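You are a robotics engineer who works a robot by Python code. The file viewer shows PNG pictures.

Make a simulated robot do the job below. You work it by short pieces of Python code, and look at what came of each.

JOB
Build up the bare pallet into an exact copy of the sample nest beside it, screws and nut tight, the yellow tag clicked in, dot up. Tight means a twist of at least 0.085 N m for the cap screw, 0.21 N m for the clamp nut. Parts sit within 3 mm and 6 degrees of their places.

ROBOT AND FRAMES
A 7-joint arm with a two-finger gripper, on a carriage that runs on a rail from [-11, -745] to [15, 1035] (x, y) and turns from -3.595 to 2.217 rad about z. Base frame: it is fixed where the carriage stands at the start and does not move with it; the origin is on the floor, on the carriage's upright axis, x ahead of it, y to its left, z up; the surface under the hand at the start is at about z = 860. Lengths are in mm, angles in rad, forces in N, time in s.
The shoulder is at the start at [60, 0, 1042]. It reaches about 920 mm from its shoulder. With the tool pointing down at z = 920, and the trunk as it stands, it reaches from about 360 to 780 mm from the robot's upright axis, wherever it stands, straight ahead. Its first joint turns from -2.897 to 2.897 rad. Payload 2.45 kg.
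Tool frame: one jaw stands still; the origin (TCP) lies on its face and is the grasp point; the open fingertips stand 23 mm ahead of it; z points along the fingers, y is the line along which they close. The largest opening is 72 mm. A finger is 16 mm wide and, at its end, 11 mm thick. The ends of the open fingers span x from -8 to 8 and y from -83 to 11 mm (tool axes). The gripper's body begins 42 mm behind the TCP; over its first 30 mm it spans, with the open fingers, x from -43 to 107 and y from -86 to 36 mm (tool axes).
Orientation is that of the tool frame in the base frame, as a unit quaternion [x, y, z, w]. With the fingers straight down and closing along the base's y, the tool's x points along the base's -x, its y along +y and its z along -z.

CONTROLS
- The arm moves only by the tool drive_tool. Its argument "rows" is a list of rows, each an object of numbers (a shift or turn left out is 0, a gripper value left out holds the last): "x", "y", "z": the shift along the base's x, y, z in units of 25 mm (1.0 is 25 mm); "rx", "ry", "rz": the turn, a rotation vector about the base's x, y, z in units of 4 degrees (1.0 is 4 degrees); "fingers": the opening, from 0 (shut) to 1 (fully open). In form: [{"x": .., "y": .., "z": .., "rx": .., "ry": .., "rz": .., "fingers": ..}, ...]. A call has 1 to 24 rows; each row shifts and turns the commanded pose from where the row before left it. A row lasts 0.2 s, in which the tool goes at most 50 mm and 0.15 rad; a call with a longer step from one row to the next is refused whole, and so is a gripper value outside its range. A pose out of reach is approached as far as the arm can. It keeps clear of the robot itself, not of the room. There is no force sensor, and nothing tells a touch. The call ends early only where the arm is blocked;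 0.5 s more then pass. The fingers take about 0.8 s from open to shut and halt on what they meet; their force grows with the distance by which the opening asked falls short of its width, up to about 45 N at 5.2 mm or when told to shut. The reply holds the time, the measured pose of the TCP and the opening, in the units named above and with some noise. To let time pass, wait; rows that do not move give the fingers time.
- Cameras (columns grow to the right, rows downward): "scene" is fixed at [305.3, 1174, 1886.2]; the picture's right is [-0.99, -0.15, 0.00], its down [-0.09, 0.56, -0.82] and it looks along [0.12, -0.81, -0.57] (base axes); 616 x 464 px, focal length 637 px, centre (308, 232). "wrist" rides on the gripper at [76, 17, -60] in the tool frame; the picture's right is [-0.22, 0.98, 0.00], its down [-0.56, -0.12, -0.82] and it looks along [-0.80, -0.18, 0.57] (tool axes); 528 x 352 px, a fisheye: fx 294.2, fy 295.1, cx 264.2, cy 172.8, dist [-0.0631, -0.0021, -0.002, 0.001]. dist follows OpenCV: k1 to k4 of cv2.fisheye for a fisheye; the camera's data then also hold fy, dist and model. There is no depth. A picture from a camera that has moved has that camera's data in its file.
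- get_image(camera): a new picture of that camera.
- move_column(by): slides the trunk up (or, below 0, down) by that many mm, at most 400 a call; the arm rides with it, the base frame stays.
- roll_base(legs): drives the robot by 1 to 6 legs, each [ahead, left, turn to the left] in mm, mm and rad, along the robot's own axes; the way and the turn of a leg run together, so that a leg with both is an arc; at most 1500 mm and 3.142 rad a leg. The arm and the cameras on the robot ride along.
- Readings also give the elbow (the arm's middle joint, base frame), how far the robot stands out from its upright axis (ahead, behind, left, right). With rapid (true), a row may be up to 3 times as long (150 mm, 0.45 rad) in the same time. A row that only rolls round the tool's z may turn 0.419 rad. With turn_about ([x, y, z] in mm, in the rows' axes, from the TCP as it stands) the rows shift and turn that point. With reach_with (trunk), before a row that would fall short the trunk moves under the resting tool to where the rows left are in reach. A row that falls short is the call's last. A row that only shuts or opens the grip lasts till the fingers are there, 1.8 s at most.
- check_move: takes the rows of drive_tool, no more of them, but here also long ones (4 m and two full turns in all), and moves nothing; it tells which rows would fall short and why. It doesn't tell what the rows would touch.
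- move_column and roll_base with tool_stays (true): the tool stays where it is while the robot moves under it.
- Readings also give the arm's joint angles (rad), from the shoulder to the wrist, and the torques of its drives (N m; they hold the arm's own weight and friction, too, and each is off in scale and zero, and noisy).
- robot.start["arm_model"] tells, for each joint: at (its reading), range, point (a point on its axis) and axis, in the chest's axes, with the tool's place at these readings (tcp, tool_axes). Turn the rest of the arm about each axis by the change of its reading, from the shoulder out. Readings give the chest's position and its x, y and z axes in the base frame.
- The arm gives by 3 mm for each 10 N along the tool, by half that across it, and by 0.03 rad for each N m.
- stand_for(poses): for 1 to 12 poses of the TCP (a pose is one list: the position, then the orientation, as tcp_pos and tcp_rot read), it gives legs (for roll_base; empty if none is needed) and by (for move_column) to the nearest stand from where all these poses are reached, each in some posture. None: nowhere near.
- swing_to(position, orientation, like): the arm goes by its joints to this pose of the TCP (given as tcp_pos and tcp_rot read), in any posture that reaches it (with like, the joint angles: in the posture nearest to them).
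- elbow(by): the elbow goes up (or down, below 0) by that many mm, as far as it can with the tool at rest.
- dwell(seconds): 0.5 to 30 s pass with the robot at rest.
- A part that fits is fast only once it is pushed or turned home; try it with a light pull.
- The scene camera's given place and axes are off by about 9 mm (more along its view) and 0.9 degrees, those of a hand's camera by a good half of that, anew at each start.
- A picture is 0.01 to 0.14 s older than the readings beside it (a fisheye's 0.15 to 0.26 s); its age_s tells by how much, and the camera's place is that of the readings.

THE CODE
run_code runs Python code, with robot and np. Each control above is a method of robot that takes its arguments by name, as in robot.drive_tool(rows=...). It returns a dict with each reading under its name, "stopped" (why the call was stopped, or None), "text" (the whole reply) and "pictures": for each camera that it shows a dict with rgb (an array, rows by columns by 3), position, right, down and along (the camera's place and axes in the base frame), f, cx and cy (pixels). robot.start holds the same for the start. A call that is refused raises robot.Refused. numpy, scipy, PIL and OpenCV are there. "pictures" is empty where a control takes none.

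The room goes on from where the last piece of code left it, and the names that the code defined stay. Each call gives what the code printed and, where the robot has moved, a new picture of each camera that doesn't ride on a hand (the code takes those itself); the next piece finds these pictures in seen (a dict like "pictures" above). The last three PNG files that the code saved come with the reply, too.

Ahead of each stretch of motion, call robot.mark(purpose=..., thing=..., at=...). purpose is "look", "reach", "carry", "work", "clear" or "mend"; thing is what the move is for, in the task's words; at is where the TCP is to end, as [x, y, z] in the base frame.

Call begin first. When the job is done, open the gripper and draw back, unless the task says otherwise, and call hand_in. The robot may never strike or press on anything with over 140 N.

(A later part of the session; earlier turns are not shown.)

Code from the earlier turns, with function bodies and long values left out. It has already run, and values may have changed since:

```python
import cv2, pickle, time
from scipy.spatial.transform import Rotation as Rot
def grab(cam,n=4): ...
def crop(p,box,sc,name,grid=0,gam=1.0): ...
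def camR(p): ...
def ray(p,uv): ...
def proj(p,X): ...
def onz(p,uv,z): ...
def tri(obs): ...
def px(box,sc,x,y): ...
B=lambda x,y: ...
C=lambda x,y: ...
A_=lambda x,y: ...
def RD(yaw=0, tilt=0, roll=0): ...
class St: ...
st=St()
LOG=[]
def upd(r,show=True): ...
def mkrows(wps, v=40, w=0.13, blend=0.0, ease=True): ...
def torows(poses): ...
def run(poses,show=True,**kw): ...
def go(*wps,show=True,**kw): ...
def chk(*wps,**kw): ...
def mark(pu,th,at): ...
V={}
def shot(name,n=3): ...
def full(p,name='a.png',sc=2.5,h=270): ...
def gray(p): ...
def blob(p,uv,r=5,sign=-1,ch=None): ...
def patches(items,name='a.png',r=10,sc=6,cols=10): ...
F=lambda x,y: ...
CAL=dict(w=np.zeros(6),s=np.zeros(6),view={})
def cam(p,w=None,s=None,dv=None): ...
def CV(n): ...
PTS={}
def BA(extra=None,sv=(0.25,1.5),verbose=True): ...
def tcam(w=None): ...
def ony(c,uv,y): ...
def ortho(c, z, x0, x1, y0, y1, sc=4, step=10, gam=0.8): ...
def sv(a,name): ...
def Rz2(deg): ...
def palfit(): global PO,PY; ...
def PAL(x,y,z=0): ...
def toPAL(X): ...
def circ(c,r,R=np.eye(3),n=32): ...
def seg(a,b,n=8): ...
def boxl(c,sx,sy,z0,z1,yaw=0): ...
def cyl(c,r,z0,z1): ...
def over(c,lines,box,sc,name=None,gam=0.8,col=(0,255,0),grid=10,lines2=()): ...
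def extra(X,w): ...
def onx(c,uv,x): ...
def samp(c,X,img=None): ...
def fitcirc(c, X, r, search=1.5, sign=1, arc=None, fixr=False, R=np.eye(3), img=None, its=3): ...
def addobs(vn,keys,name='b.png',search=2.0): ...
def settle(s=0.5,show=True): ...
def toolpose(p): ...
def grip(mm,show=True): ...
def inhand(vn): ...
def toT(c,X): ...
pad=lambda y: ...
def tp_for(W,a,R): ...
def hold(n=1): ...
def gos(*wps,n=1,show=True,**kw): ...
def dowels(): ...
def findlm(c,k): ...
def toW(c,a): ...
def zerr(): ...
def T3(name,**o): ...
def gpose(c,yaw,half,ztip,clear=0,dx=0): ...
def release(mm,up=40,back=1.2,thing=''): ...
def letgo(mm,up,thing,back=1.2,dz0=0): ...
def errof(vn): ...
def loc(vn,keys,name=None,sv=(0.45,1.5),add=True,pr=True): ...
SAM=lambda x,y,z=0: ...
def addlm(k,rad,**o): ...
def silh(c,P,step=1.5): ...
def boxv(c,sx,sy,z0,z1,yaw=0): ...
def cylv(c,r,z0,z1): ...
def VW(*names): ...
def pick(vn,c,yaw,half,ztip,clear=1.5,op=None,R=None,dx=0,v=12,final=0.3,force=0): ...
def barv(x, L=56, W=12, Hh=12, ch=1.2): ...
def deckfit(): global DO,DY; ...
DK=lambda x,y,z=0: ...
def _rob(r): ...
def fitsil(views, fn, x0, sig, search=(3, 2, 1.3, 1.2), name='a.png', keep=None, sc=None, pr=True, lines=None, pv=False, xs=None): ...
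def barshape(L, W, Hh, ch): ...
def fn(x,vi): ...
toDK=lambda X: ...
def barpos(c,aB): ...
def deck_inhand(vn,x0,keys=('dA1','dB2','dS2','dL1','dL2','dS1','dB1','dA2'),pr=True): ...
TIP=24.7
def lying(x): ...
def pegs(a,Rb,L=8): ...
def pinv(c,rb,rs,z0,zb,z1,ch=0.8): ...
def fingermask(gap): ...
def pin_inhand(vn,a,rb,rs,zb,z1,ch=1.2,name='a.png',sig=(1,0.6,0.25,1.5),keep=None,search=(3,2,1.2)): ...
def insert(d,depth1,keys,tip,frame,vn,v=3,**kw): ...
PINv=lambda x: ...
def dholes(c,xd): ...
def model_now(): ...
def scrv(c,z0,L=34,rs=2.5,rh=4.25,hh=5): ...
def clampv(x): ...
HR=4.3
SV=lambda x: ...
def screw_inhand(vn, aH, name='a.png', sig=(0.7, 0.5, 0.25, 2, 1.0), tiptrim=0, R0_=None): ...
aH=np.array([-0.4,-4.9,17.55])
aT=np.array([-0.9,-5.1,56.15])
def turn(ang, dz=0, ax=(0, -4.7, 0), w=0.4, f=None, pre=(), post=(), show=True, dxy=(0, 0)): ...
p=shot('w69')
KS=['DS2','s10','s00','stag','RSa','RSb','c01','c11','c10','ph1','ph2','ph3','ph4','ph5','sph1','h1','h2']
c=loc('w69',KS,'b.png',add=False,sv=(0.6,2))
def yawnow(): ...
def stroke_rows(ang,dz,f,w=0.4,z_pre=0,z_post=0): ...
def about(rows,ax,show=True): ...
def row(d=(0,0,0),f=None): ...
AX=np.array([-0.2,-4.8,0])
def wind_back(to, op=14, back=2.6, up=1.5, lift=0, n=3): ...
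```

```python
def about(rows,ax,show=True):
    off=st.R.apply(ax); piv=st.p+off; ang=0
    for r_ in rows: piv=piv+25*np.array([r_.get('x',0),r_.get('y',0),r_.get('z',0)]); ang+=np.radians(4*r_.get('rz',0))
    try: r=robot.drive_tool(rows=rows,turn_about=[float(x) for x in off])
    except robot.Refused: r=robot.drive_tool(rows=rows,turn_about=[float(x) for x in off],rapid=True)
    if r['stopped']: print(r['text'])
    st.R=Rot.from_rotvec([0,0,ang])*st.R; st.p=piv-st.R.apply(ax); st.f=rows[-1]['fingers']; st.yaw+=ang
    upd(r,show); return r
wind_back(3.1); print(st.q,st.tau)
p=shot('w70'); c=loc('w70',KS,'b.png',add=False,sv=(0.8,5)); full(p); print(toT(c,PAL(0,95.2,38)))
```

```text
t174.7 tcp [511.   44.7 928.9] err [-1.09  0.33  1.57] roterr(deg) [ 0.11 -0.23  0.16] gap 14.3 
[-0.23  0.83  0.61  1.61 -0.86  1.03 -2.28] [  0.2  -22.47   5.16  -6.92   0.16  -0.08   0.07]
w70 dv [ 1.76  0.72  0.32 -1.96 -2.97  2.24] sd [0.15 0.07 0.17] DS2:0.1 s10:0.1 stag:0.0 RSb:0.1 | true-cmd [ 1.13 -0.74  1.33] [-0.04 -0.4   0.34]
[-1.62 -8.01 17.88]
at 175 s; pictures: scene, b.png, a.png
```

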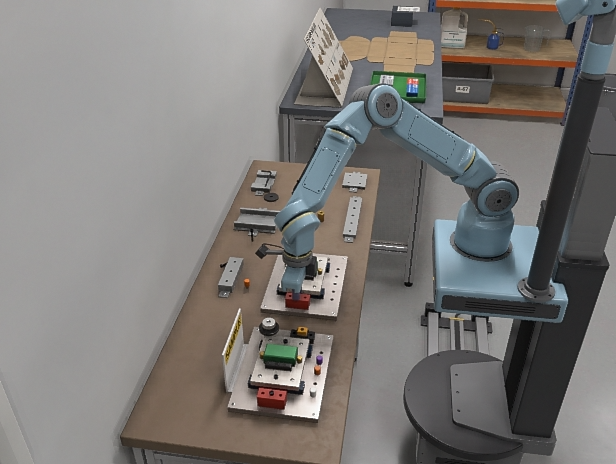

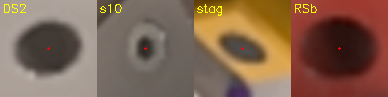

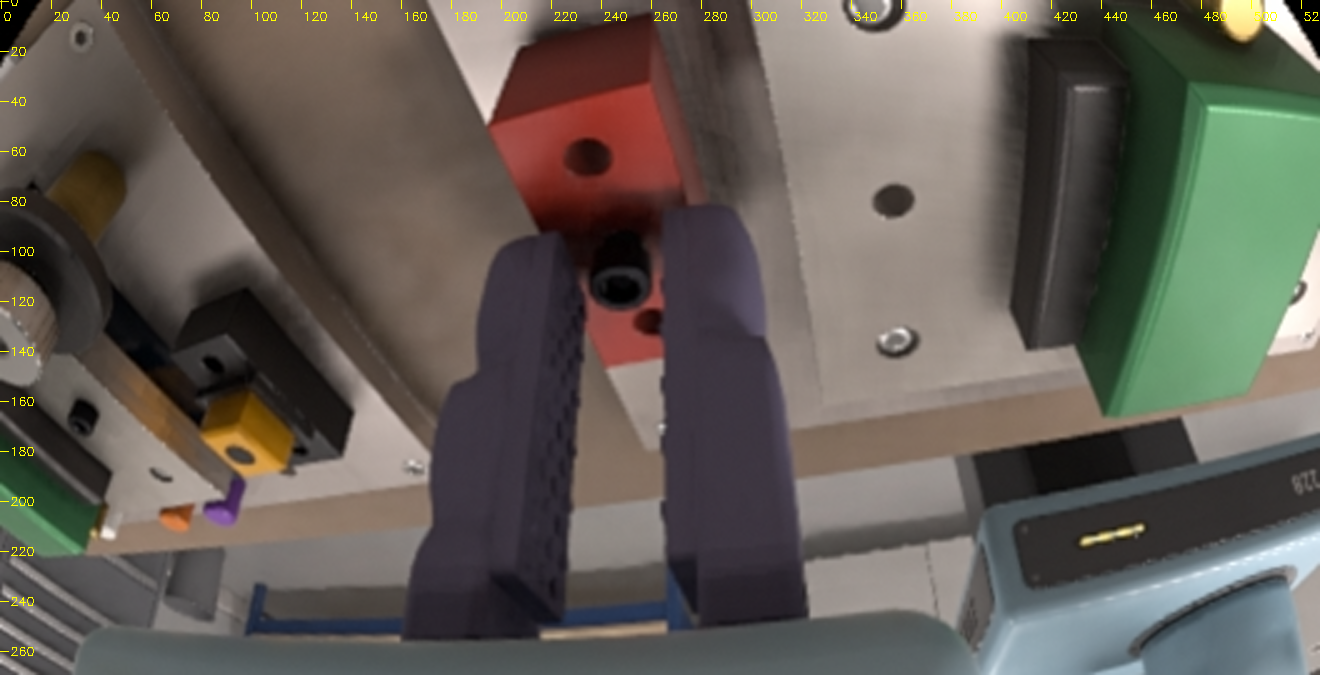

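```python
for vn in ['w66','w67','w68','w69','w70','w63']:
    loc(vn,[k for k in KS if k not in('c01','c10')],add=True,sv=(0.8,5),pr=False)
t=time.time(); oldPO=PO.copy()
sd=BA(extra,sv=(0.5,2.0),verbose=False); palfit(); TZ=PO[2]-14; print(PO,PY,time.time()-t)
for vn in ['w68','w69','w70']: print(vn,CAL['view'][vn])
for k in ['DS1','DS2','RSa','RSb','stag']: print(k,toPAL(PTS[k]))
def headfit(vn,W,name='a.png',gap=-1):
    x=fitsil([(CV(vn),gap)],lambda x:pinv(x,4.5,2.7,x[2]-15,9.6,15.3,0.6),W,[0.15,0.15,2],name=name,sc=350,search=(4,2,1.2),keep=lambda vi,X,uv,N:X[:,2]>PO[2]+29,pr=False)
    return toPAL(x)
print(headfit('w70',PAL(0,95.2,38)), toT(CV('w70'),PAL(0,95.2,38)))
```

```text
w [-4.09 -2.37 -0.4  -1.68 -5.27 -4.94] sd [0.23 0.18 0.72 0.62 0.86 0.71]
s [ 8.52 15.26  1.72  5.48 -5.08 -6.59]
[510.15 -43.41 872.59] -0.8468986748743464 105.90282845497131
w68 [ 0.2  -0.15 -0.55 -0.6  -0.22 -0.21]
w69 [ 0.05 -0.14  0.53  1.22 -0.73  3.59]
w70 [ 0.28  0.8   0.46 -2.8  -0.84 -0.05]
DS1 [  0.47 -52.12  28.17]
DS2 [-0.19 52.14 28.59]
RSa [-17.94  95.04  28.18]
RSb [17.79 95.16 28.51]
stag [-29.98 205.35  30.45]
[ 0.02 95.23 38.77] [-0.75 -8.07 18.19]
at 175 s; pictures: a.png
```

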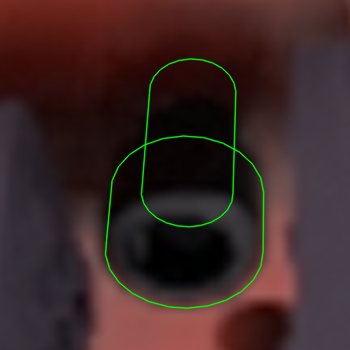

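```python
AX=np.array([0,-4.8,0])
def regrip_turn(vn,W,ztip,to=-2.9,pitch=0.8,force=0,n=2,ax=None):
    ax=AX if ax is None else ax
    c=CV(vn); a=toT(c,W); d=c['TR'].apply([a[0]-ax[0],a[1]-ax[1],0]); d[2]=ztip+TIP-c['Tp'][2]
    ang=to-st.yaw
    rows=[row(d),row(f=force),row(f=force)]+stroke_rows(ang,ang/2/np.pi*pitch,force)
    rows+=[row(f=force)]*min(n,24-len(rows))
    r=about(rows,ax); print('   q',st.q,'tau',st.tau)
W=PAL(0,95.2,33); ZS=PO[2]+28.3
def cycle(vn,nx,W,ZS,keys,ztip=2.2,**kw):
    regrip_turn(vn,W,ZS+ztip)
    wind_back(3.1,up=0.8,**kw)
    shot(nx); c=loc(nx,keys,add=False,sv=(0.8,3),pr=False); print('   head',headfit(nx,W+[0,0,3]),toT(c,W))
cycle('w70','w71',W,ZS,KS); cycle('w71','w72',W,ZS,KS)
```

```text
t179.4 tcp [511.8  48.5 926.2] err [-1.06  0.7   0.64] roterr(deg) [ 0.    0.   -0.12] gap 8.6 
   q [-1.16  0.96 -0.91  1.6   0.53  1.2   2.57] tau [ -0.02 -26.31  -8.77  -9.14   0.51  -0.27   0.08]
t183.7 tcp [511.4  45.3 928.2] err [0.06 0.21 1.84] roterr(deg) [-0.01 -0.23  0.39] gap 14.1 
   head [ 0.02 95.27 37.76] [ 0.18 -8.02 23.22]
t188.4 tcp [512.8  48.5 927.8] err [-0.26  0.1   3.25] roterr(deg) [0.23 0.03 0.23] gap 8.6 
   q [-1.15  0.95 -0.9   1.6   0.53  1.2   2.57] tau [  0.16 -25.74  -6.88  -7.6    0.37   0.02   0.02]
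t192.7 tcp [511.3  45.8 928.5] err [-0.24  0.1   3.15] roterr(deg) [ 0.11 -0.23  0.27] gap 14.1 
   head [ 0.02 95.29 36.87] [ 0.08 -6.81 22.6 ]
at 193 s; pictures: scene, a.png
```

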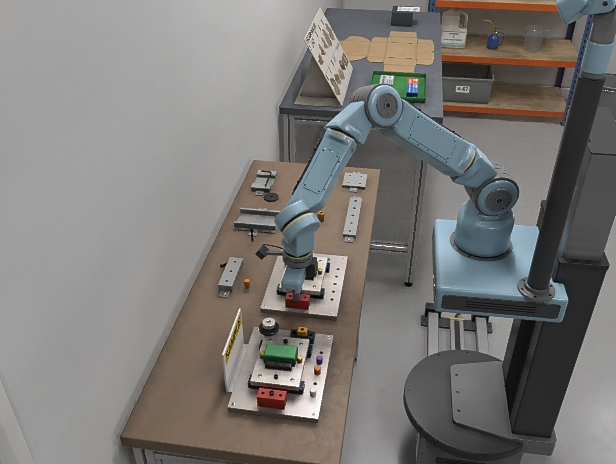

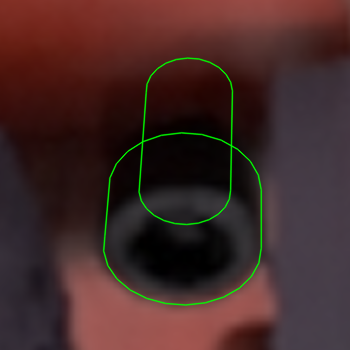

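```python
cycle('w72','w73',W,ZS,KS,ztip=2.4); cycle('w73','w74',W,ZS,KS,ztip=2.2)
```

```text
t197.4 tcp [513.2  49.1 927. ] err [0.1  1.3  2.63] roterr(deg) [ 0.24 -0.09 -0.  ] gap 8.5 
   q [-1.15  0.95 -0.9   1.6   0.53  1.19  2.58] tau [  0.9  -24.65  -7.31  -5.15  -0.12   0.23   0.02]
t201.7 tcp [510.7  45.1 929.2] err [-0.88 -0.    4.03] roterr(deg) [ 0.1  -0.35  0.39] gap 13.7 
   head [ 0.02 95.26 35.99] [-0.97 -7.48 23.3 ]
t206.4 tcp [511.7  49.4 927.7] err [-0.41  1.46  4.41] roterr(deg) [ 0.14 -0.22  0.58] gap 7.6 
   q [-1.16  0.95 -0.9   1.6   0.52  1.2   2.57] tau [  1.17 -21.65  -6.5   -4.36  -0.08  -0.12   0.16]
t210.7 tcp [510.5  44.9 929.4] err [-0.1  -0.34  5.31] roterr(deg) [ 0.34 -0.01  0.39] gap 13.7 
   head [ 0.04 95.3  35.34] [ 0.45 -7.84 23.68]
at 211 s; pictures: scene, a.png
```

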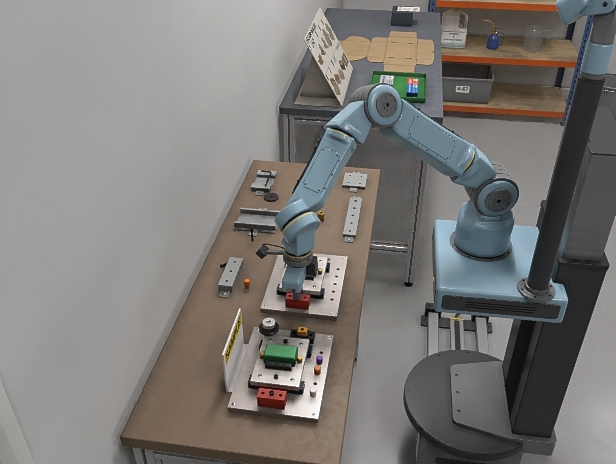

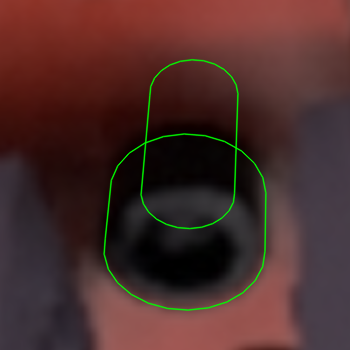

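```python
for l in LOG[-12:]: print('%.1f'%l['t'],l['mp'],l['mp']-l['p'],l['tau'],l['gap'])
print(st.r['text'])
full(V['w74'],'a.png'); crop(V['w74'],(180,40,330,150),5,'b.png',gam=0.55); crop(V['w70'],(180,40,330,150),5,'c.png',gam=0.55)
```

```text
167.0 [511.6  57.6 928.9] [-1.06  1.04  3.47] [  0.63 -21.46   1.12  -6.06  -0.05   0.11   0.  ] 7.7
168.9 [514.5  49.  927.4] [-1.65  0.17  1.47] [  1.43 -22.49  -3.66  -6.86   0.01  -0.39   0.03] 8.5
170.2 [509.9  48.6 928.7] [-2.03  1.62  2.87] [  2.61 -20.98  -6.67  -5.96  -0.01  -0.38   0.  ] 8.5
174.7 [511.   44.7 928.9] [-1.09  0.33  1.57] [  0.2  -22.47   5.16  -6.92   0.16  -0.08   0.07] 14.3
179.4 [511.8  48.5 926.2] [-1.06  0.7   0.64] [ -0.02 -26.31  -8.77  -9.14   0.51  -0.27   0.08] 8.6
183.7 [511.4  45.3 928.2] [0.06 0.21 1.84] [  0.26 -22.53   4.67  -7.21   0.19  -0.09   0.06] 14.1
188.4 [512.8  48.5 927.8] [-0.26  0.1   3.25] [  0.16 -25.74  -6.88  -7.6    0.37   0.02   0.02] 8.6
192.7 [511.3  45.8 928.5] [-0.24  0.1   3.15] [  0.55 -23.07   4.86  -7.08   0.25   0.01   0.08] 14.1
197.4 [513.2  49.1 927. ] [0.1  1.3  2.63] [  0.9  -24.65  -7.31  -5.15  -0.12   0.23   0.02] 8.5
201.7 [510.7  45.1 929.2] [-0.88 -0.    4.03] [  0.4  -23.9    5.34  -6.87   0.21  -0.06   0.11] 13.7
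206.4 [511.7  49.4 927.7] [-0.41  1.46  4.41] [  1.17 -21.65  -6.5   -4.36  -0.08  -0.12   0.16] 7.6
210.7 [510.5  44.9 929.4] [-0.1  -0.34  5.31] [ -0.35 -22.75   4.74  -7.01   0.17  -0.02   0.05] 13.7
clock: 210.7
tcp_pos: [510.5, 44.9, 929.4]
tcp_rot: [1.0, -0.028, 0.0, -0.003]
finger_gap: 13.7
joint angles: [-0.223, 0.834, 0.628, 1.618, -0.871, 1.033, -2.278]
joint torques: [-0.35, -22.75, 4.74, -7.01, 0.17, -0.02, 0.05]
elbow: [364.1, -186.8, 1291.2]
joints allow a turn about the tool's z of: [6.283, -0.873]
trunk travel left (down, up): [-525.0, 65.0]
robot x, y, heading: [-0.0, -279.8, 0.001]
stands out: [621.0, 228.0, 1527.0, 677.0]
chest position: [-4.1, -281.0, 1041.4]
chest axes: [[1.0, 0.0029, 0.0], [-0.0029, 1.0, 0.0], [0.0, 0.0, 1.0]]
at 211 s; pictures: a.png, b.png, c.png
```

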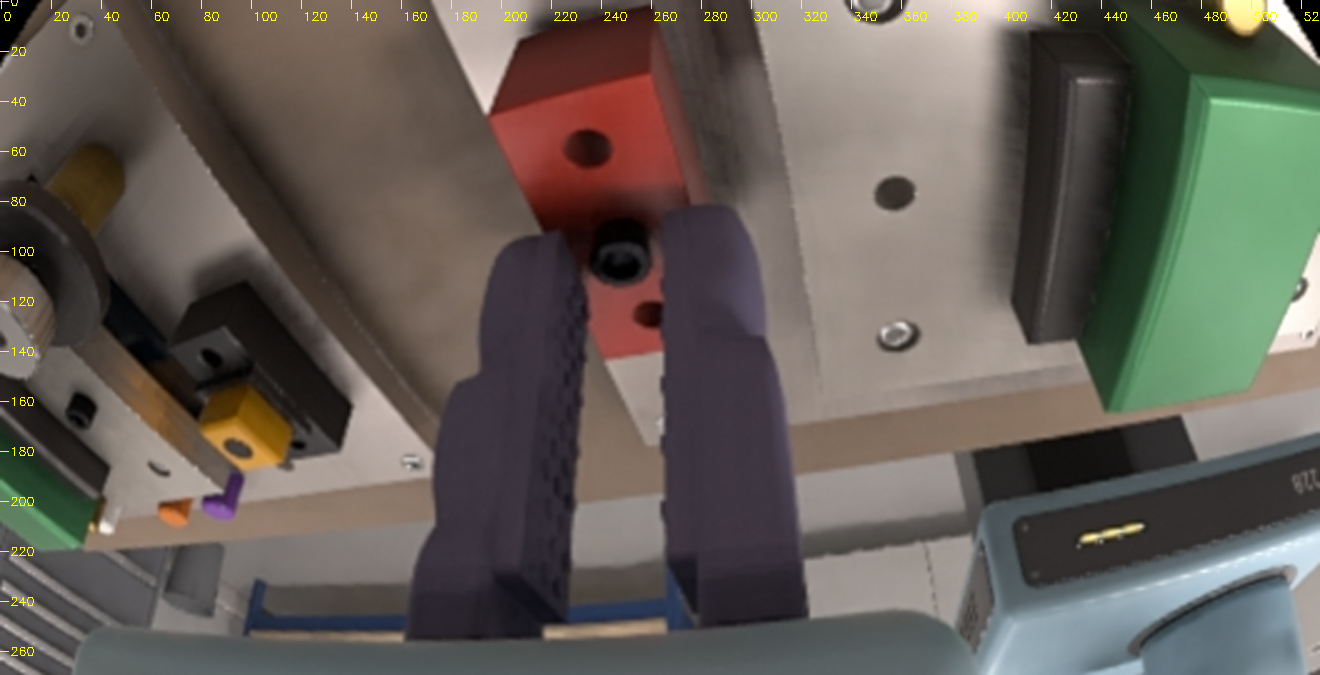

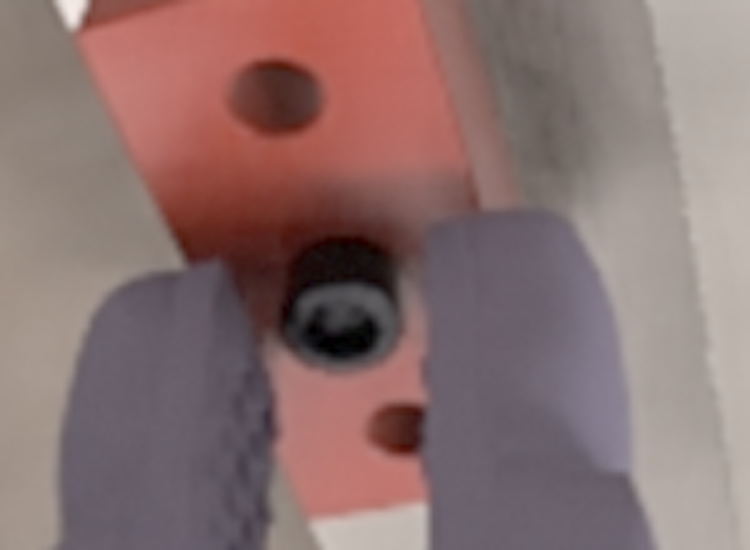

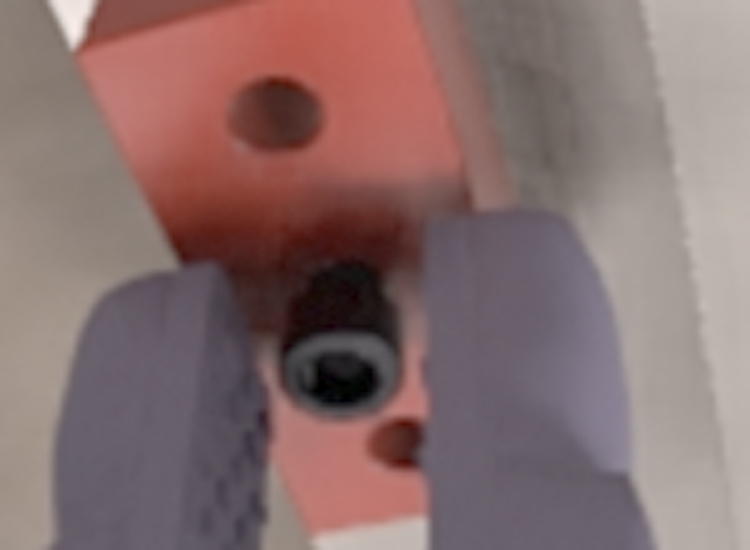

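```python
def resync(e=(-0.8,0.4,1.0)): st.p=st.mp-np.array(e)
resync()
cycle('w74','w75',W,ZS,KS,ztip=1.8); resync()
regrip_turn('w75',W,ZS+1.8)
```

```text
t215.4 tcp [512.7  48.4 927. ] err [-0.57  0.79  1.23] roterr(deg) [ 0.25 -0.2   0.69] gap 8.1 
   q [-1.15  0.95 -0.9   1.6   0.53  1.19  2.57] tau [ -0.26 -21.59  -5.45  -5.75   0.3    0.5    0.2 ]
t219.7 tcp [510.2  45.  927.4] err [-1.56  0.09  0.83] roterr(deg) [ 0.33 -0.35  0.16] gap 13.9 
   head [ 0.03 95.26 35.27] [ 0.25 -7.61 22.63]
t224.4 tcp [512.3  49.7 928.1] err [-0.47  2.21  3.28] roterr(deg) [ 0.05 -0.46  0.58] gap 7.7 
   q [-1.15  0.95 -0.9   1.6   0.52  1.19  2.58] tau [  0.55 -22.04  -5.65  -5.54   0.6    0.11   0.25]
at 224 s; pictures: scene, a.png
```

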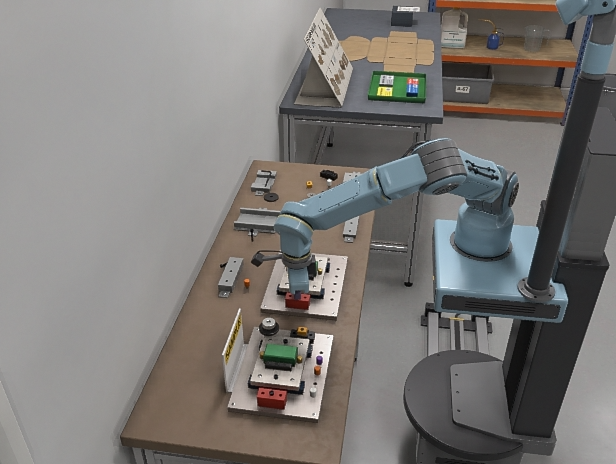

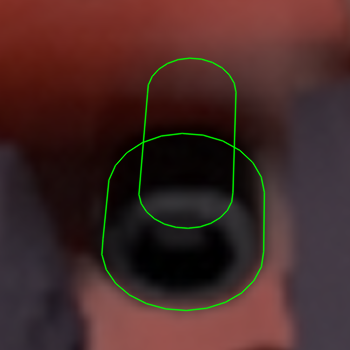

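```python
T7=[st.tau[6]]
for i in range(2): settle(show=False); T7.append(st.tau[6])
print(T7)
print('all free tau7',np.array([l['tau'][6] for l in LOG if l['gap']>12 and l['f']>0]).round(2))
x=fitsil(VW('w2','w3','w66','w70'),lambda x:pinv(x,4.5,2.7,x[2]-7,1,7.3,0.6)[:1],SAM(0,-52,34.5),[1,1,2],name=None,search=(2,1.2),keep=lambda vi,X,uv,N:(X[:,2]>PO[2]+31)&(vi>0)); print('sample head',toPAL(x))
a=[over(V[n],[],(232,82,268,120),10,gam=0.5,grid=0) for n in('w72','w73','w74','w75')]; sv(np.hstack(a),'a.png')
```

```text
[np.float64(0.25), np.float64(0.12), np.float64(0.15)]
all free tau7 [ 0.02 -0.02 -0.02  0.05  0.05 -0.03  0.01  0.    0.   -0.03  0.09 -0.03  0.08  0.01 -0.04 -0.05  0.02 -0.05 -0.11  0.21  0.14  0.17 -0.12 -0.04 -0.1  -0.16
  0.01  0.01  0.   -0.11 -0.11  0.04  0.   -0.02  0.04  0.07  0.05 -0.07 -0.15 -0.06 -0.04  0.04  0.05  0.07  0.06  0.08  0.11  0.05  0.01]
fit [513.67 204.79 906.92] sd [0.17 0.34 0.28] rms 0.15
sample head [ -0.14 248.22  34.32]
at 225 s; pictures: scene, a.png
```

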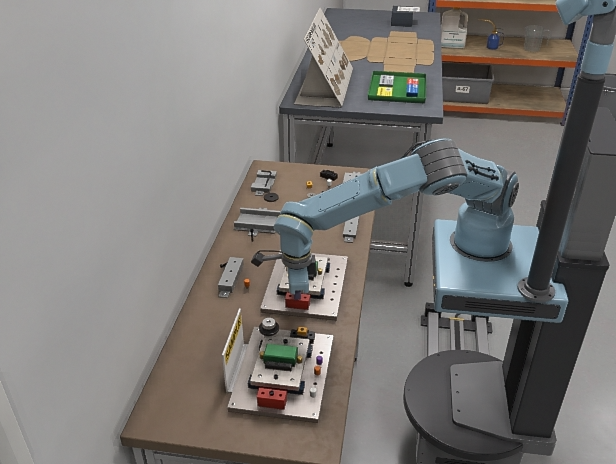

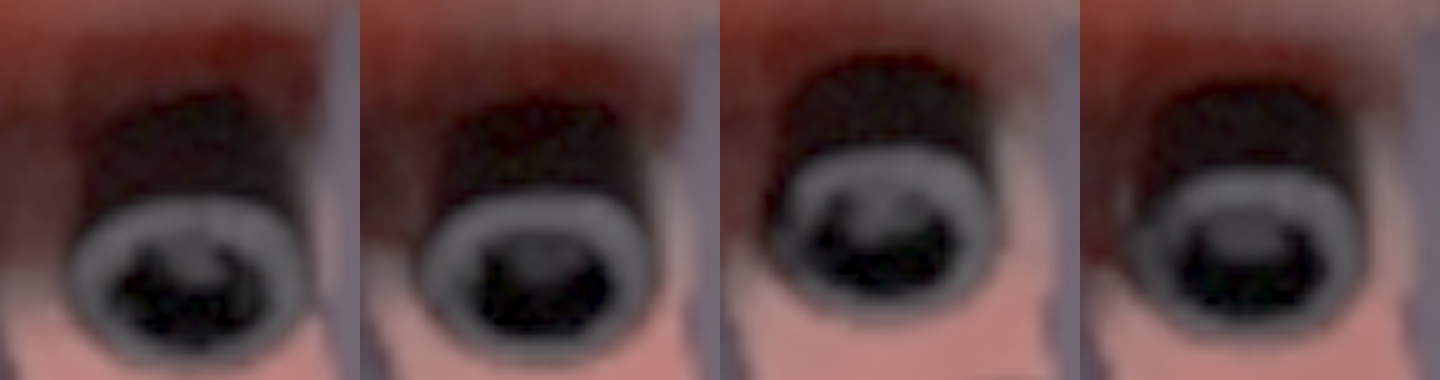

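```python
def gor(*wps,n=3,show=True,w=0.3,**kw):
    # like gos, with quick wrist turns; waypoints may carry yaw steps below pi each
    ps=mkrows(list(wps),w=w,**kw); return run(ps+[ps[-1]]*n,show,rapid=True)
letgo(14,50,'cap screw of the red block',back=2.5,dz0=1); resync()
xs=fitsil(VW('w59','w39','w17','w10'),lambda x:pinv(x,4.55,2.75,TZ,x[2]-TZ-6.2,x[2]-TZ,0.6),[681.3,-211.8,TZ+39.3],[2,2,1],name=None)
Y=90; g=gpose(xs,Y,HR,xs[2]-0.3-6.8+1.7,3)
mark('reach','cap screw on the bench',g)
p0=st.p.copy(); A=np.array([p0[0]+40,p0[1]-30,985]); Bq=g+[0,10,50]
r=gor((A,RD(-125)),(A+(Bq-A)*0.5,RD(-20)),(Bq,RD(85),18/72),(g+[1,-0.5,13],RD(Y),18/72,14),blend=0.7)
st.yaw=np.radians(Y)
p=shot('w76'); full(p,'b.png'); c=loc('w76',['h1','h2','RSa','RSb','DS2','c10','c11'],sv=(0.6,2))
SV2=lambda x:pinv(x,4.55,2.75,TZ,x[2]-TZ-6.2,x[2]-TZ,0.6)
xs=fitsil(VW('w76','w39'),SV2,xs,[2,2,0.3],name='a.png',sc=300); print(toT(c,xs))
```

```text
t227.1 tcp [512.4  46.8 977.3] err [-0.91  1.75  1.48] roterr(deg) [ 0.15 -0.33  0.45] gap 14.0 
fit [ 680.82 -211.54  898.27] sd [0.07 0.04 0.13] rms 0.21
t231.5 tcp [ 673.4 -212.4  931.9] err [-0.52 -0.36  3.03] roterr(deg) [-0.41  0.08  0.  ] gap 17.6 
w76 dv [-0.88 -1.07 -0.41 -0.71  0.05  1.16] sd [0.48 0.7  0.57] c10:0.3 | true-cmd [-0.93 -1.65  2.87] [-0.38  0.02  0.05]
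fit [ 680.79 -211.48  898.37] sd [0.05 0.07 0.13] rms 0.22
[-2.42 -7.82 33.35]
at 232 s; pictures: scene, b.png, a.png
```

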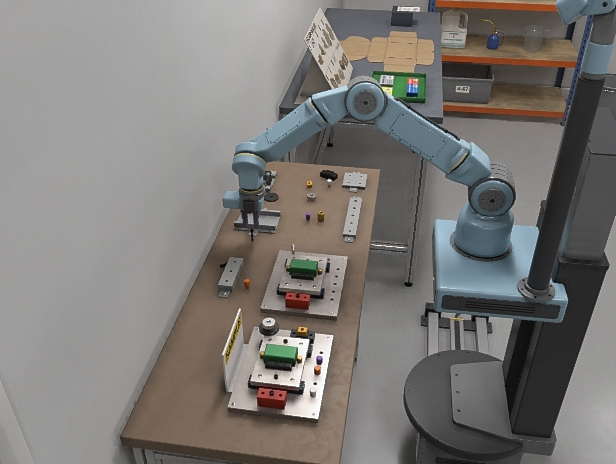

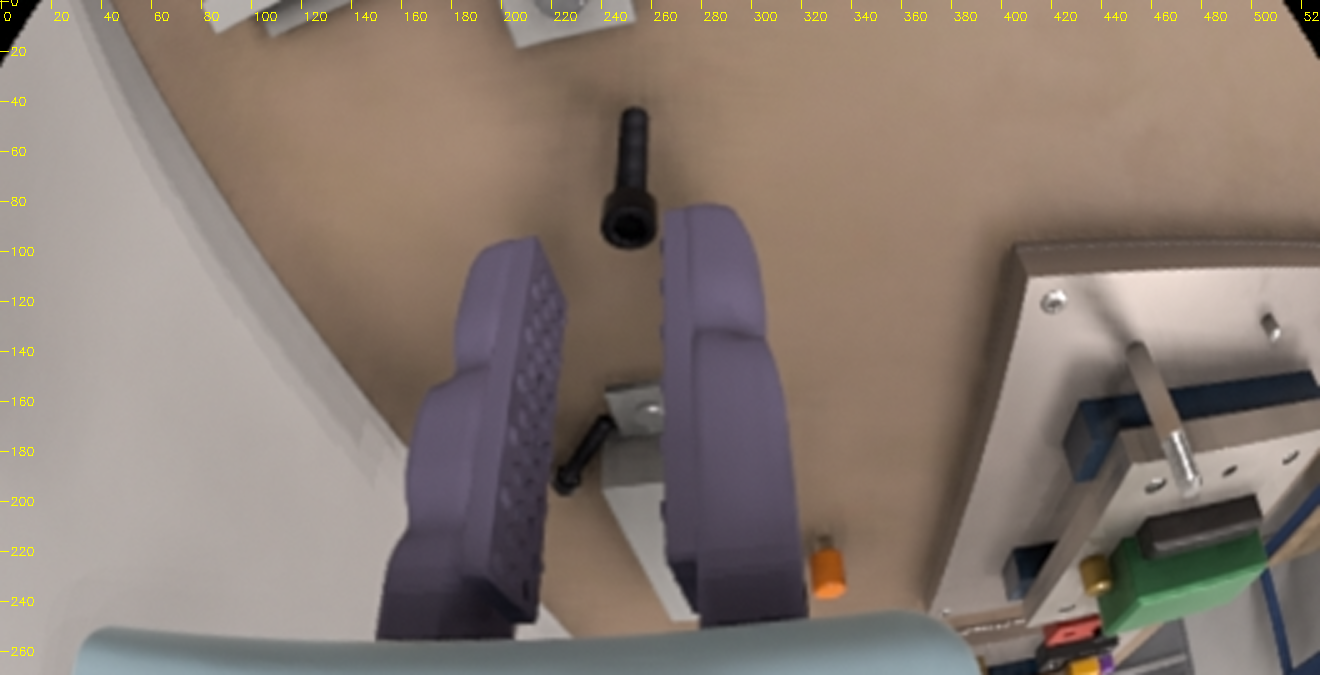

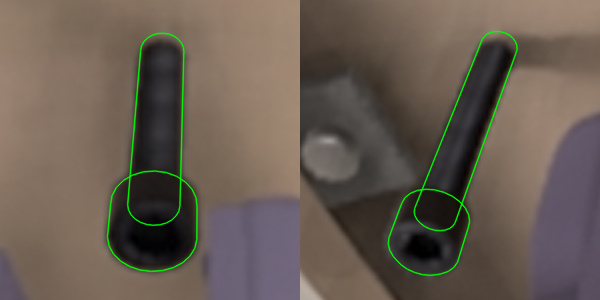

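```python
pick('w76',xs[:2],Y,HR,xs[2]-0.3-6.8+1.7,clear=2.0,final=0.8,v=6)
p=shot('w77'); c=loc('w77',['c10'],add=False,sv=(0.6,2)); aH=toT(c,[xs[0],xs[1],xs[2]-0.3]); print(aH)
aH[1]=-4.9; hd,tip,Rs=screw_inhand('w77',aH,name='b.png'); print(hd,tip)
if 6.5<st.gap<9.5:
    R=RD(np.degrees(3.1)); T=tp_for(PAL(0,52.05,28+5),tip,R)-[0.5,-0.3,2.0]
    mark('carry','cap screw for the deck, far hole',T-[0,0,33])
    p0=st.p.copy()
    r=gor((p0+[0,0,25],None,None,15),([p0[0]-15,p0[1]+25,990],RD(100),None,30),([T[0]+25,T[1]+2,992],R),(T+[0,0,14],R,None,20),(T,R,None,8),blend=0.6,w=0.2)
    st.yaw=3.1
    p=shot('w78'); c=loc('w78',KS,'b.png',add=False,sv=(0.6,2)); full(p,'c.png')
    hd,tip,Rs=screw_inhand('w78',hd); print(hd,tip,toPAL(toW(c,hd)),toPAL(toW(c,tip)),st.q)
```

```text
t233.5 tcp [ 676.5 -209.5  913.9] err [0.48 0.33 0.8 ] roterr(deg) [-0.41  0.08  0.03] gap 8.5 
w77 dv [-0.04 -0.14 -0.15 -0.16 -0.13  0.17] sd [0.37 0.48 0.42] c10:0.1 | true-cmd [ 0.11 -1.12  0.89] [-0.39  0.03 -0.  ]
[ 0.41 -4.67 15.93]
fit [-0.16 -5.13 15.8  -0.82 -0.75] sd [0.27 0.13 0.23 0.44 0.29] rms 0.27
[-0.16 -5.13 15.8 ] [-0.71 -4.62 54.39]
t237.2 tcp [510.7   4.7 958.4] err [-0.23  0.41  0.42] roterr(deg) [ 0.23 -0.12  0.21] gap 8.5 
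w78 dv [-0.19  0.28 -0.07  0.55 -4.3   0.04] sd [0.2  0.15 0.22] s10:0.6 s00:0.8 stag:0.2 RSa:0.3 RSb:0.5 ph1:2.2 ph3:1.9 ph4:1.4 sph1:0.1 | true-cmd [ 0.12 -0.88  0.91] [ 0.24 -0.34  0.15]
fit [-0.07 -5.05 15.76 -0.28 -0.92] sd [0.3  0.18 0.23 1.31 0.44] rms 0.22
[-0.07 -5.05 15.76] [-0.25 -4.43 54.36] [ 0.36 51.95 70.56] [ 0.38 51.49 31.97] [-0.14  0.74  0.63  1.69 -0.81  1.04 -2.38]
at 237 s; pictures: scene, b.png, c.png, a.png
```

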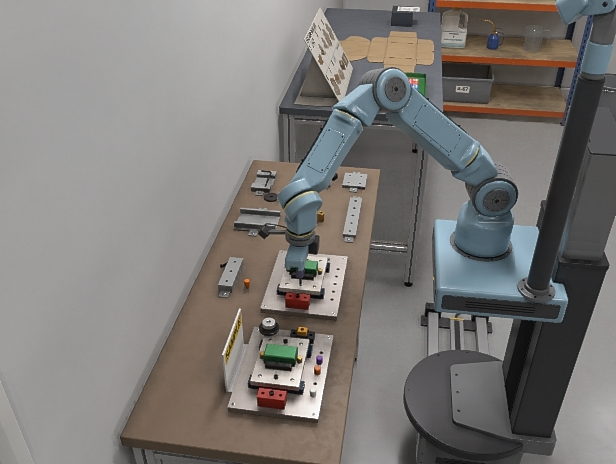

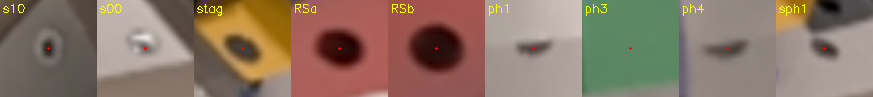

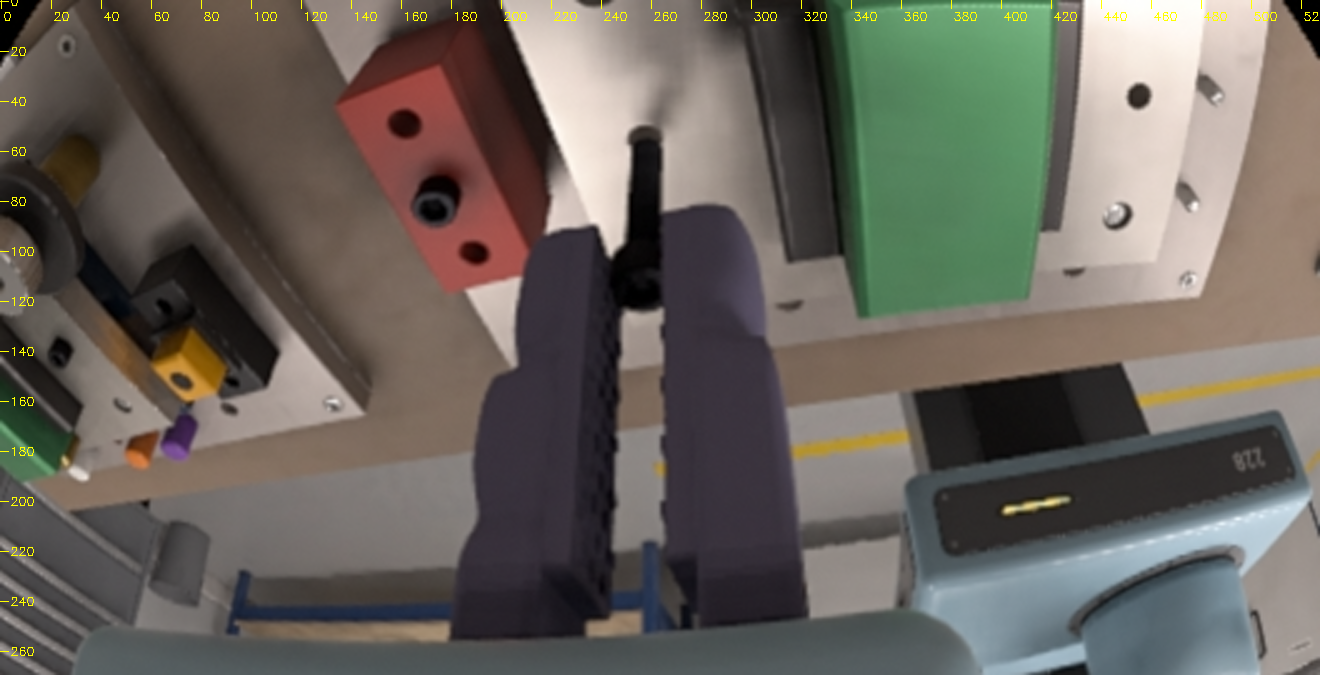

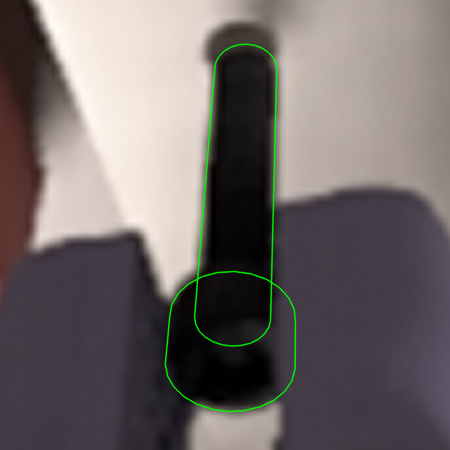

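```python
K3=['s10','s00','stag','RSa','RSb','sph1','DS1']
c=loc('w78',K3,add=False,sv=(0.6,2)); aT=tip.copy(); b=toPAL(toW(c,aT)); print(b)
def slide_screw(c,aT,tgt,keys,v1,v2):
    b=toPAL(toW(c,aT)); d=Rz2(PY)@(np.array([*tgt,0])-b)
    c,b=insert(d,b[2]-22,keys,aT,toPAL,v1,v=4,sv=(0.6,2))
    if b[2]<24:
        d=Rz2(PY)@(np.array([*tgt,0])-b)*0.7
        gos((st.p+[d[0],d[1],-b[2]-2.0],None),v=6,n=3); print(st.tau)
        shot(v2); c=loc(v2,keys,add=False,sv=(0.6,2)); b=toPAL(toW(c,aT)); print(b)
    return b
b=slide_screw(c,aT,(0,52.05),K3,'w79','w80'); full(V['w80'])
```

```text
w78 dv [ 0.2   0.21  0.25 -0.81 -1.69  0.61] sd [0.16 0.13 0.12] s10:0.4 s00:1.0 stag:0.2 RSa:0.2 RSb:0.7 sph1:0.1 DS1:0.2 | true-cmd [ 0.51 -0.95  1.24] [ 0.16 -0.19  0.19]
[ 0.62 51.35 32.28]
t238.7 tcp [510.6   4.1 949.3] err [ 0.28 -0.9   1.6 ] roterr(deg) [ 0.23 -0.12  0.21] gap 8.5 
w79 dv [ 0.2   0.37 -0.33 -0.09 -1.35  1.01] sd [0.15 0.13 0.11] s10:0.4 s00:1.0 stag:0.2 RSa:0.3 RSb:0.7 DS1:0.3 | true-cmd [ 1.06 -0.85  1.08] [ 0.13 -0.21  0.21]
tip at [ 0.57 52.13 21.84]
t240.4 tcp [509.5   6.1 926.5] err [-0.42  1.15  2.64] roterr(deg) [ 0.23 -0.12  0.09] gap 8.5 
[  0.02 -19.19   4.31  -4.77   0.23   0.07  -0.04]
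w80 dv [ 0.39 -0.36  0.42  0.7  -4.04  0.76] sd [0.14 0.12 0.1 ] s00:1.1 stag:0.3 RSa:0.3 RSb:0.8 DS1:0.2 | true-cmd [ 0.84 -1.05  3.29] [ 0.25 -0.35  0.12]
[ 0.1  51.99  0.22]
at 240 s; pictures: scene, a.png
```

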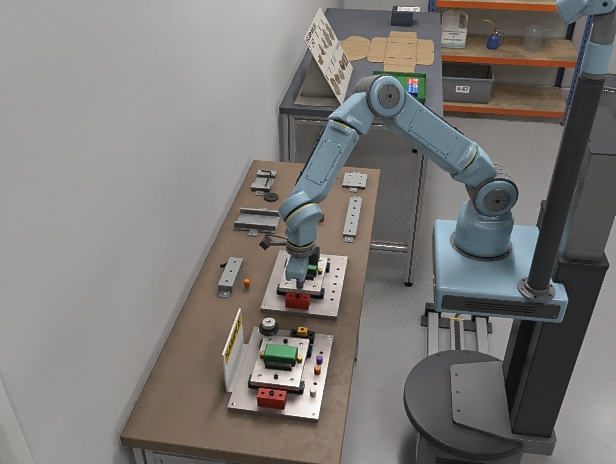

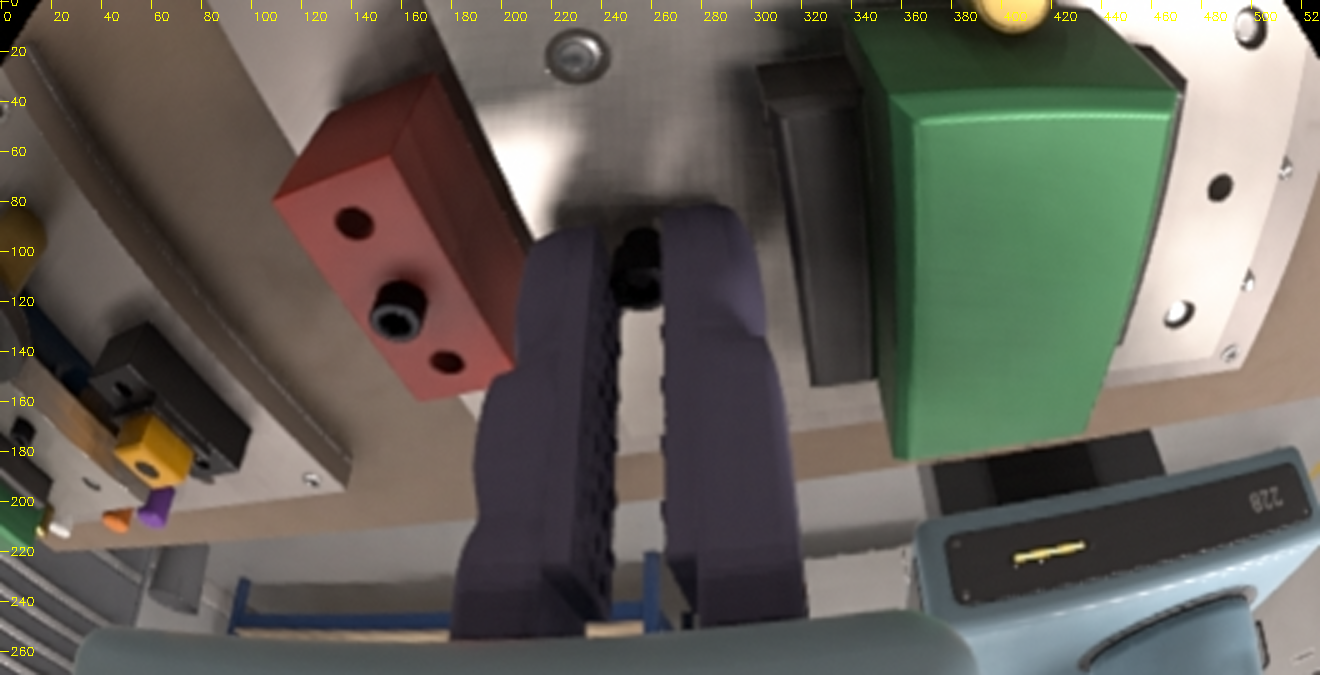

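```python
W=PAL(0,52.05,33); ZS=PO[2]+28.2
mark('work','cap screw of the deck, far hole',st.p)
def first_stroke(to=-2.9):
    rows=stroke_rows(to-st.yaw,0.3,0); rows+=[row(f=0)]*2
    about(rows,AX); print('   q',st.q,'tau',st.tau)
def back_and_look(nx,W,keys,op=12.6,back=1.9,up=1.0):
    wind_back(3.1,op=op,back=back,up=up); resync((0,0,1.2))
    shot(nx); c=loc(nx,keys,add=False,sv=(0.8,3),pr=False); hh=headfit(nx,W+[0,0,3]); print('   head',hh,toT(c,W)); return hh
first_stroke(); back_and_look('w81',W,K3,up=1.5)
for i in range(3):
    regrip_turn('w%d'%(81+i),W,ZS+2.2); t7=st.tau[6]
    if t7>0.13: break
    back_and_look('w%d'%(82+i),W,K3)
```

```text
t244.1 tcp [511.1   5.  926.3] err [-0.17 -0.08  2.14] roterr(deg) [ 0.13 -0.1   0.29] gap 8.5 
   q [-1.14  0.93 -0.94  1.71  0.58  1.16  2.44] tau [ -0.17 -20.64  -5.57  -5.39   0.31   0.09   0.09]
t248.4 tcp [509.8   2.5 925.9] err [-0.04 -0.55  0.24] roterr(deg) [ 0.34 -0.35  0.44] gap 12.4 
   head [ 0.   52.09 37.58] [ 0.45 -7.55 20.62]
t253.1 tcp [512.3   5.6 927.3] err [0.62 0.22 1.83] roterr(deg) [-0.09 -0.24  0.18] gap 8.1 
   q [-1.14  0.93 -0.94  1.71  0.57  1.15  2.45] tau [ -0.64 -24.22  -6.8   -7.65   0.63   0.02   0.09]
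t257.5 tcp [510.5   3.  929.4] err [ 0.25 -0.34  2.93] roterr(deg) [-0.12 -0.23  0.32] gap 12.6 
   head [ 0.03 52.16 36.74] [-0.26 -6.53 24.15]
t262.2 tcp [512.4   6.8 927.1] err [0.76 1.93 1.71] roterr(deg) [0.11 0.01 0.17] gap 8.3 
   q [-1.13  0.93 -0.94  1.71  0.57  1.16  2.44] tau [ -0.16 -24.15  -6.48  -5.87   0.14   0.46   0.06]
t266.5 tcp [509.4   2.9 927.6] err [-0.82  0.06  1.21] roterr(deg) [-0.12 -0.34  0.44] gap 12.3 
   head [ 0.02 52.08 35.84] [ 0.17 -7.2  22.97]
t271.3 tcp [511.8   6.  927. ] err [0.8  0.57 2.23] roterr(deg) [0.11 0.01 0.17] gap 8.6 
   q [-1.13  0.92 -0.92  1.7   0.56  1.15  2.46] tau [ -1.14 -22.52  -5.18  -7.19   0.71   0.4    0.02]
t275.6 tcp [509.6   5.4 929. ] err [0.03 2.   3.23] roterr(deg) [ 0.11 -0.12  0.21] gap 12.3 
   head [ 0.03 52.12 34.97] [ 0.52 -5.3  23.26]
at 276 s; pictures: scene, a.png
```

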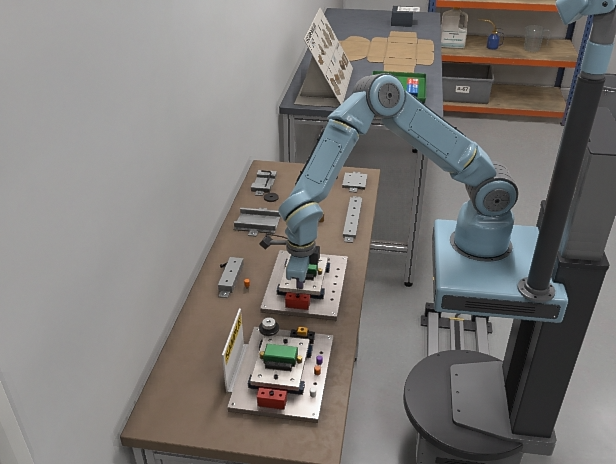

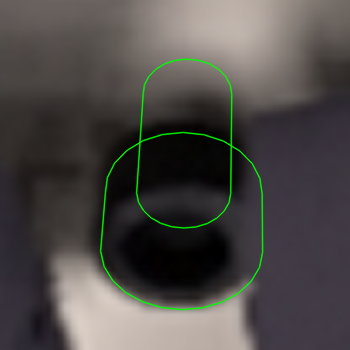

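```python
regrip_turn('w84',W,ZS+1.6,to=0.0,pitch=0.5,n=1)
T7=[st.tau[6]]
for i in range(3):
    about(stroke_rows(-0.7,0,0,w=0.25),AX); T7.append(st.tau[6]); print('   tau',st.tau)
    if len(T7)>2 and min(T7[-3:])>0.12: break
print(T7,st.yaw)
```

```text
t278.9 tcp [510.2  13.7 926. ] err [-0.13 -1.78  0.2 ] roterr(deg) [0.   0.   0.34] gap 8.3 
   q [-0.64  0.72 -0.11  1.69 -0.12  0.86  0.26] tau [  0.69 -22.19  -0.39  -7.62   0.19   0.29   0.15]
t280.1 tcp [514.   13.6 927.1] err [ 0.57 -0.75  1.3 ] roterr(deg) [-0.11  0.04  0.23] gap 7.8 
   tau [ -0.5  -22.56  -1.49  -8.07   0.48  -0.13   0.14]
t281.3 tcp [513.9  10.  927.1] err [-1.16 -1.49  1.3 ] roterr(deg) [ 0.06  0.25 -0.13] gap 8.5 
   tau [  0.63 -23.1   -3.37  -8.61   0.25  -0.37   0.04]
t282.5 tcp [513.1   6.1 927.5] err [-1.38 -2.15  1.7 ] roterr(deg) [0.2  0.11 0.74] gap 8.5 
   tau [  2.24 -21.57  -5.82  -7.09   0.21  -0.19   0.21]
[np.float64(0.15), np.float64(0.14), np.float64(0.04), np.float64(0.21)] -2.0999999999999996
at 282 s; pictures: scene
```

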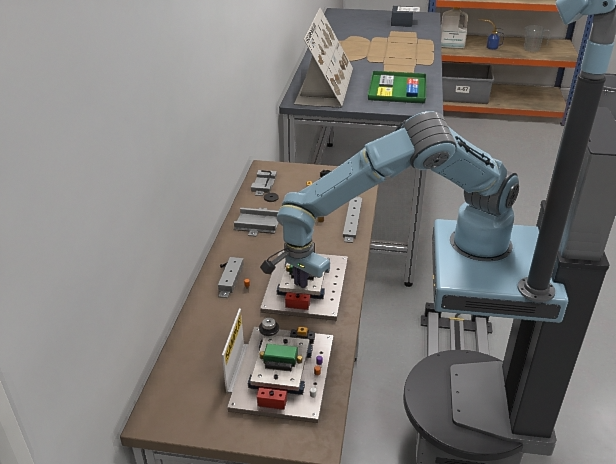

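```python
about(stroke_rows(-0.7,0,0,w=0.25),AX); print(st.tau)
settle(); print(st.tau)
```

```text
t283.7 tcp [511.7   6.2 927.1] err [-0.24  0.05  1.3 ] roterr(deg) [0.19 0.26 0.13] gap 7.8 
[  2.2  -21.88  -8.43  -5.65  -0.36  -0.39   0.09]
t284.2 tcp [511.7   6.2 927.1] err [-0.24  0.05  1.3 ] roterr(deg) [0.19 0.26 0.01] gap 7.8 
[  2.47 -21.69  -8.23  -5.15  -0.18  -0.65   0.06]
at 284 s; pictures: scene
```

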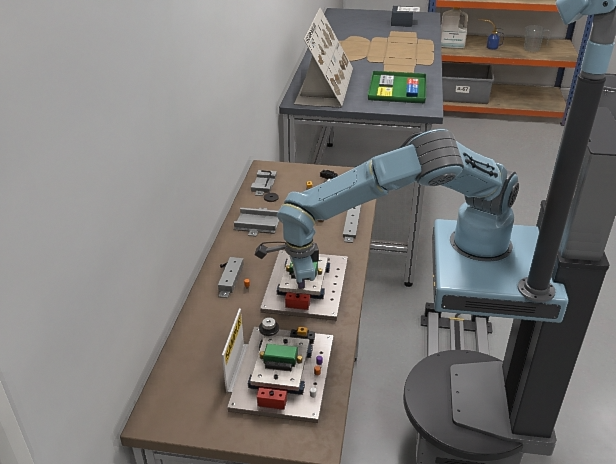

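```python
mark('clear','cap screw of the deck, far hole',st.p+[0,0,50])
sh=st.R.apply([0,1.9,0]); about([row(sh*0.3+[0,0,0.5],12.6),row(sh*0.7,12.6),row(f=12.6),row(f=12.6),row(f=12.6)],AX); resync((0,0,1.2))
p=shot('w85',6); c=loc('w85',K3,add=False,sv=(0.8,3)); print(headfit('w85',W+[0,0,2]),toT(c,W))
for vn in ['w82','w83','w84','w85']:
    c=CV(vn); X,rr,e=fitcirc(c,PAL(0,52.05,35),4.5,2.0,arc=(130,230) if vn!='w85' else (150,250),fixr=True); print(vn,toPAL(X),toPAL(c['position']))
a=[ortho(CV(n),PO[2]+z,*(PAL(0,52)[0]+np.array([-8,8])),*(PAL(0,52)[1]+np.array([-8,8])),20,4,0.45)[:318,:318] for n,z in(('w82',36.4),('w83',35.5),('w84',34.7),('w85',34.2))]; sv(np.hstack(a),'b.png')
```

```text
t285.5 tcp [512.6   2.1 926.1] err [ 0.02 -2.26 -0.2 ] roterr(deg) [ 0.28 -0.3   0.01] gap 12.3 
w85 dv [ 1.22  0.35  0.52 -0.03 -7.46  1.98] sd [0.13 0.16 0.15] s00:0.5 RSa:0.2 RSb:0.2 DS1:0.1 | true-cmd [ 1.24 -0.63  2.22] [ 0.22 -0.69  0.15]
[-0.01 52.18 34.52] [-0.61 -7.74 21.52]
w82 [-1.24 52.63 35.  ] [ 71.2   30.47 118.2 ]
w83 [-0.42 52.42 35.  ] [ 70.28  29.88 117.44]
w84 [ 0.51 52.39 35.  ] [ 70.65  31.67 117.13]
w85 [ 0.72 52.42 35.  ] [ 74.56  57.29 115.88]
at 286 s; pictures: scene, a.png, b.png
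```

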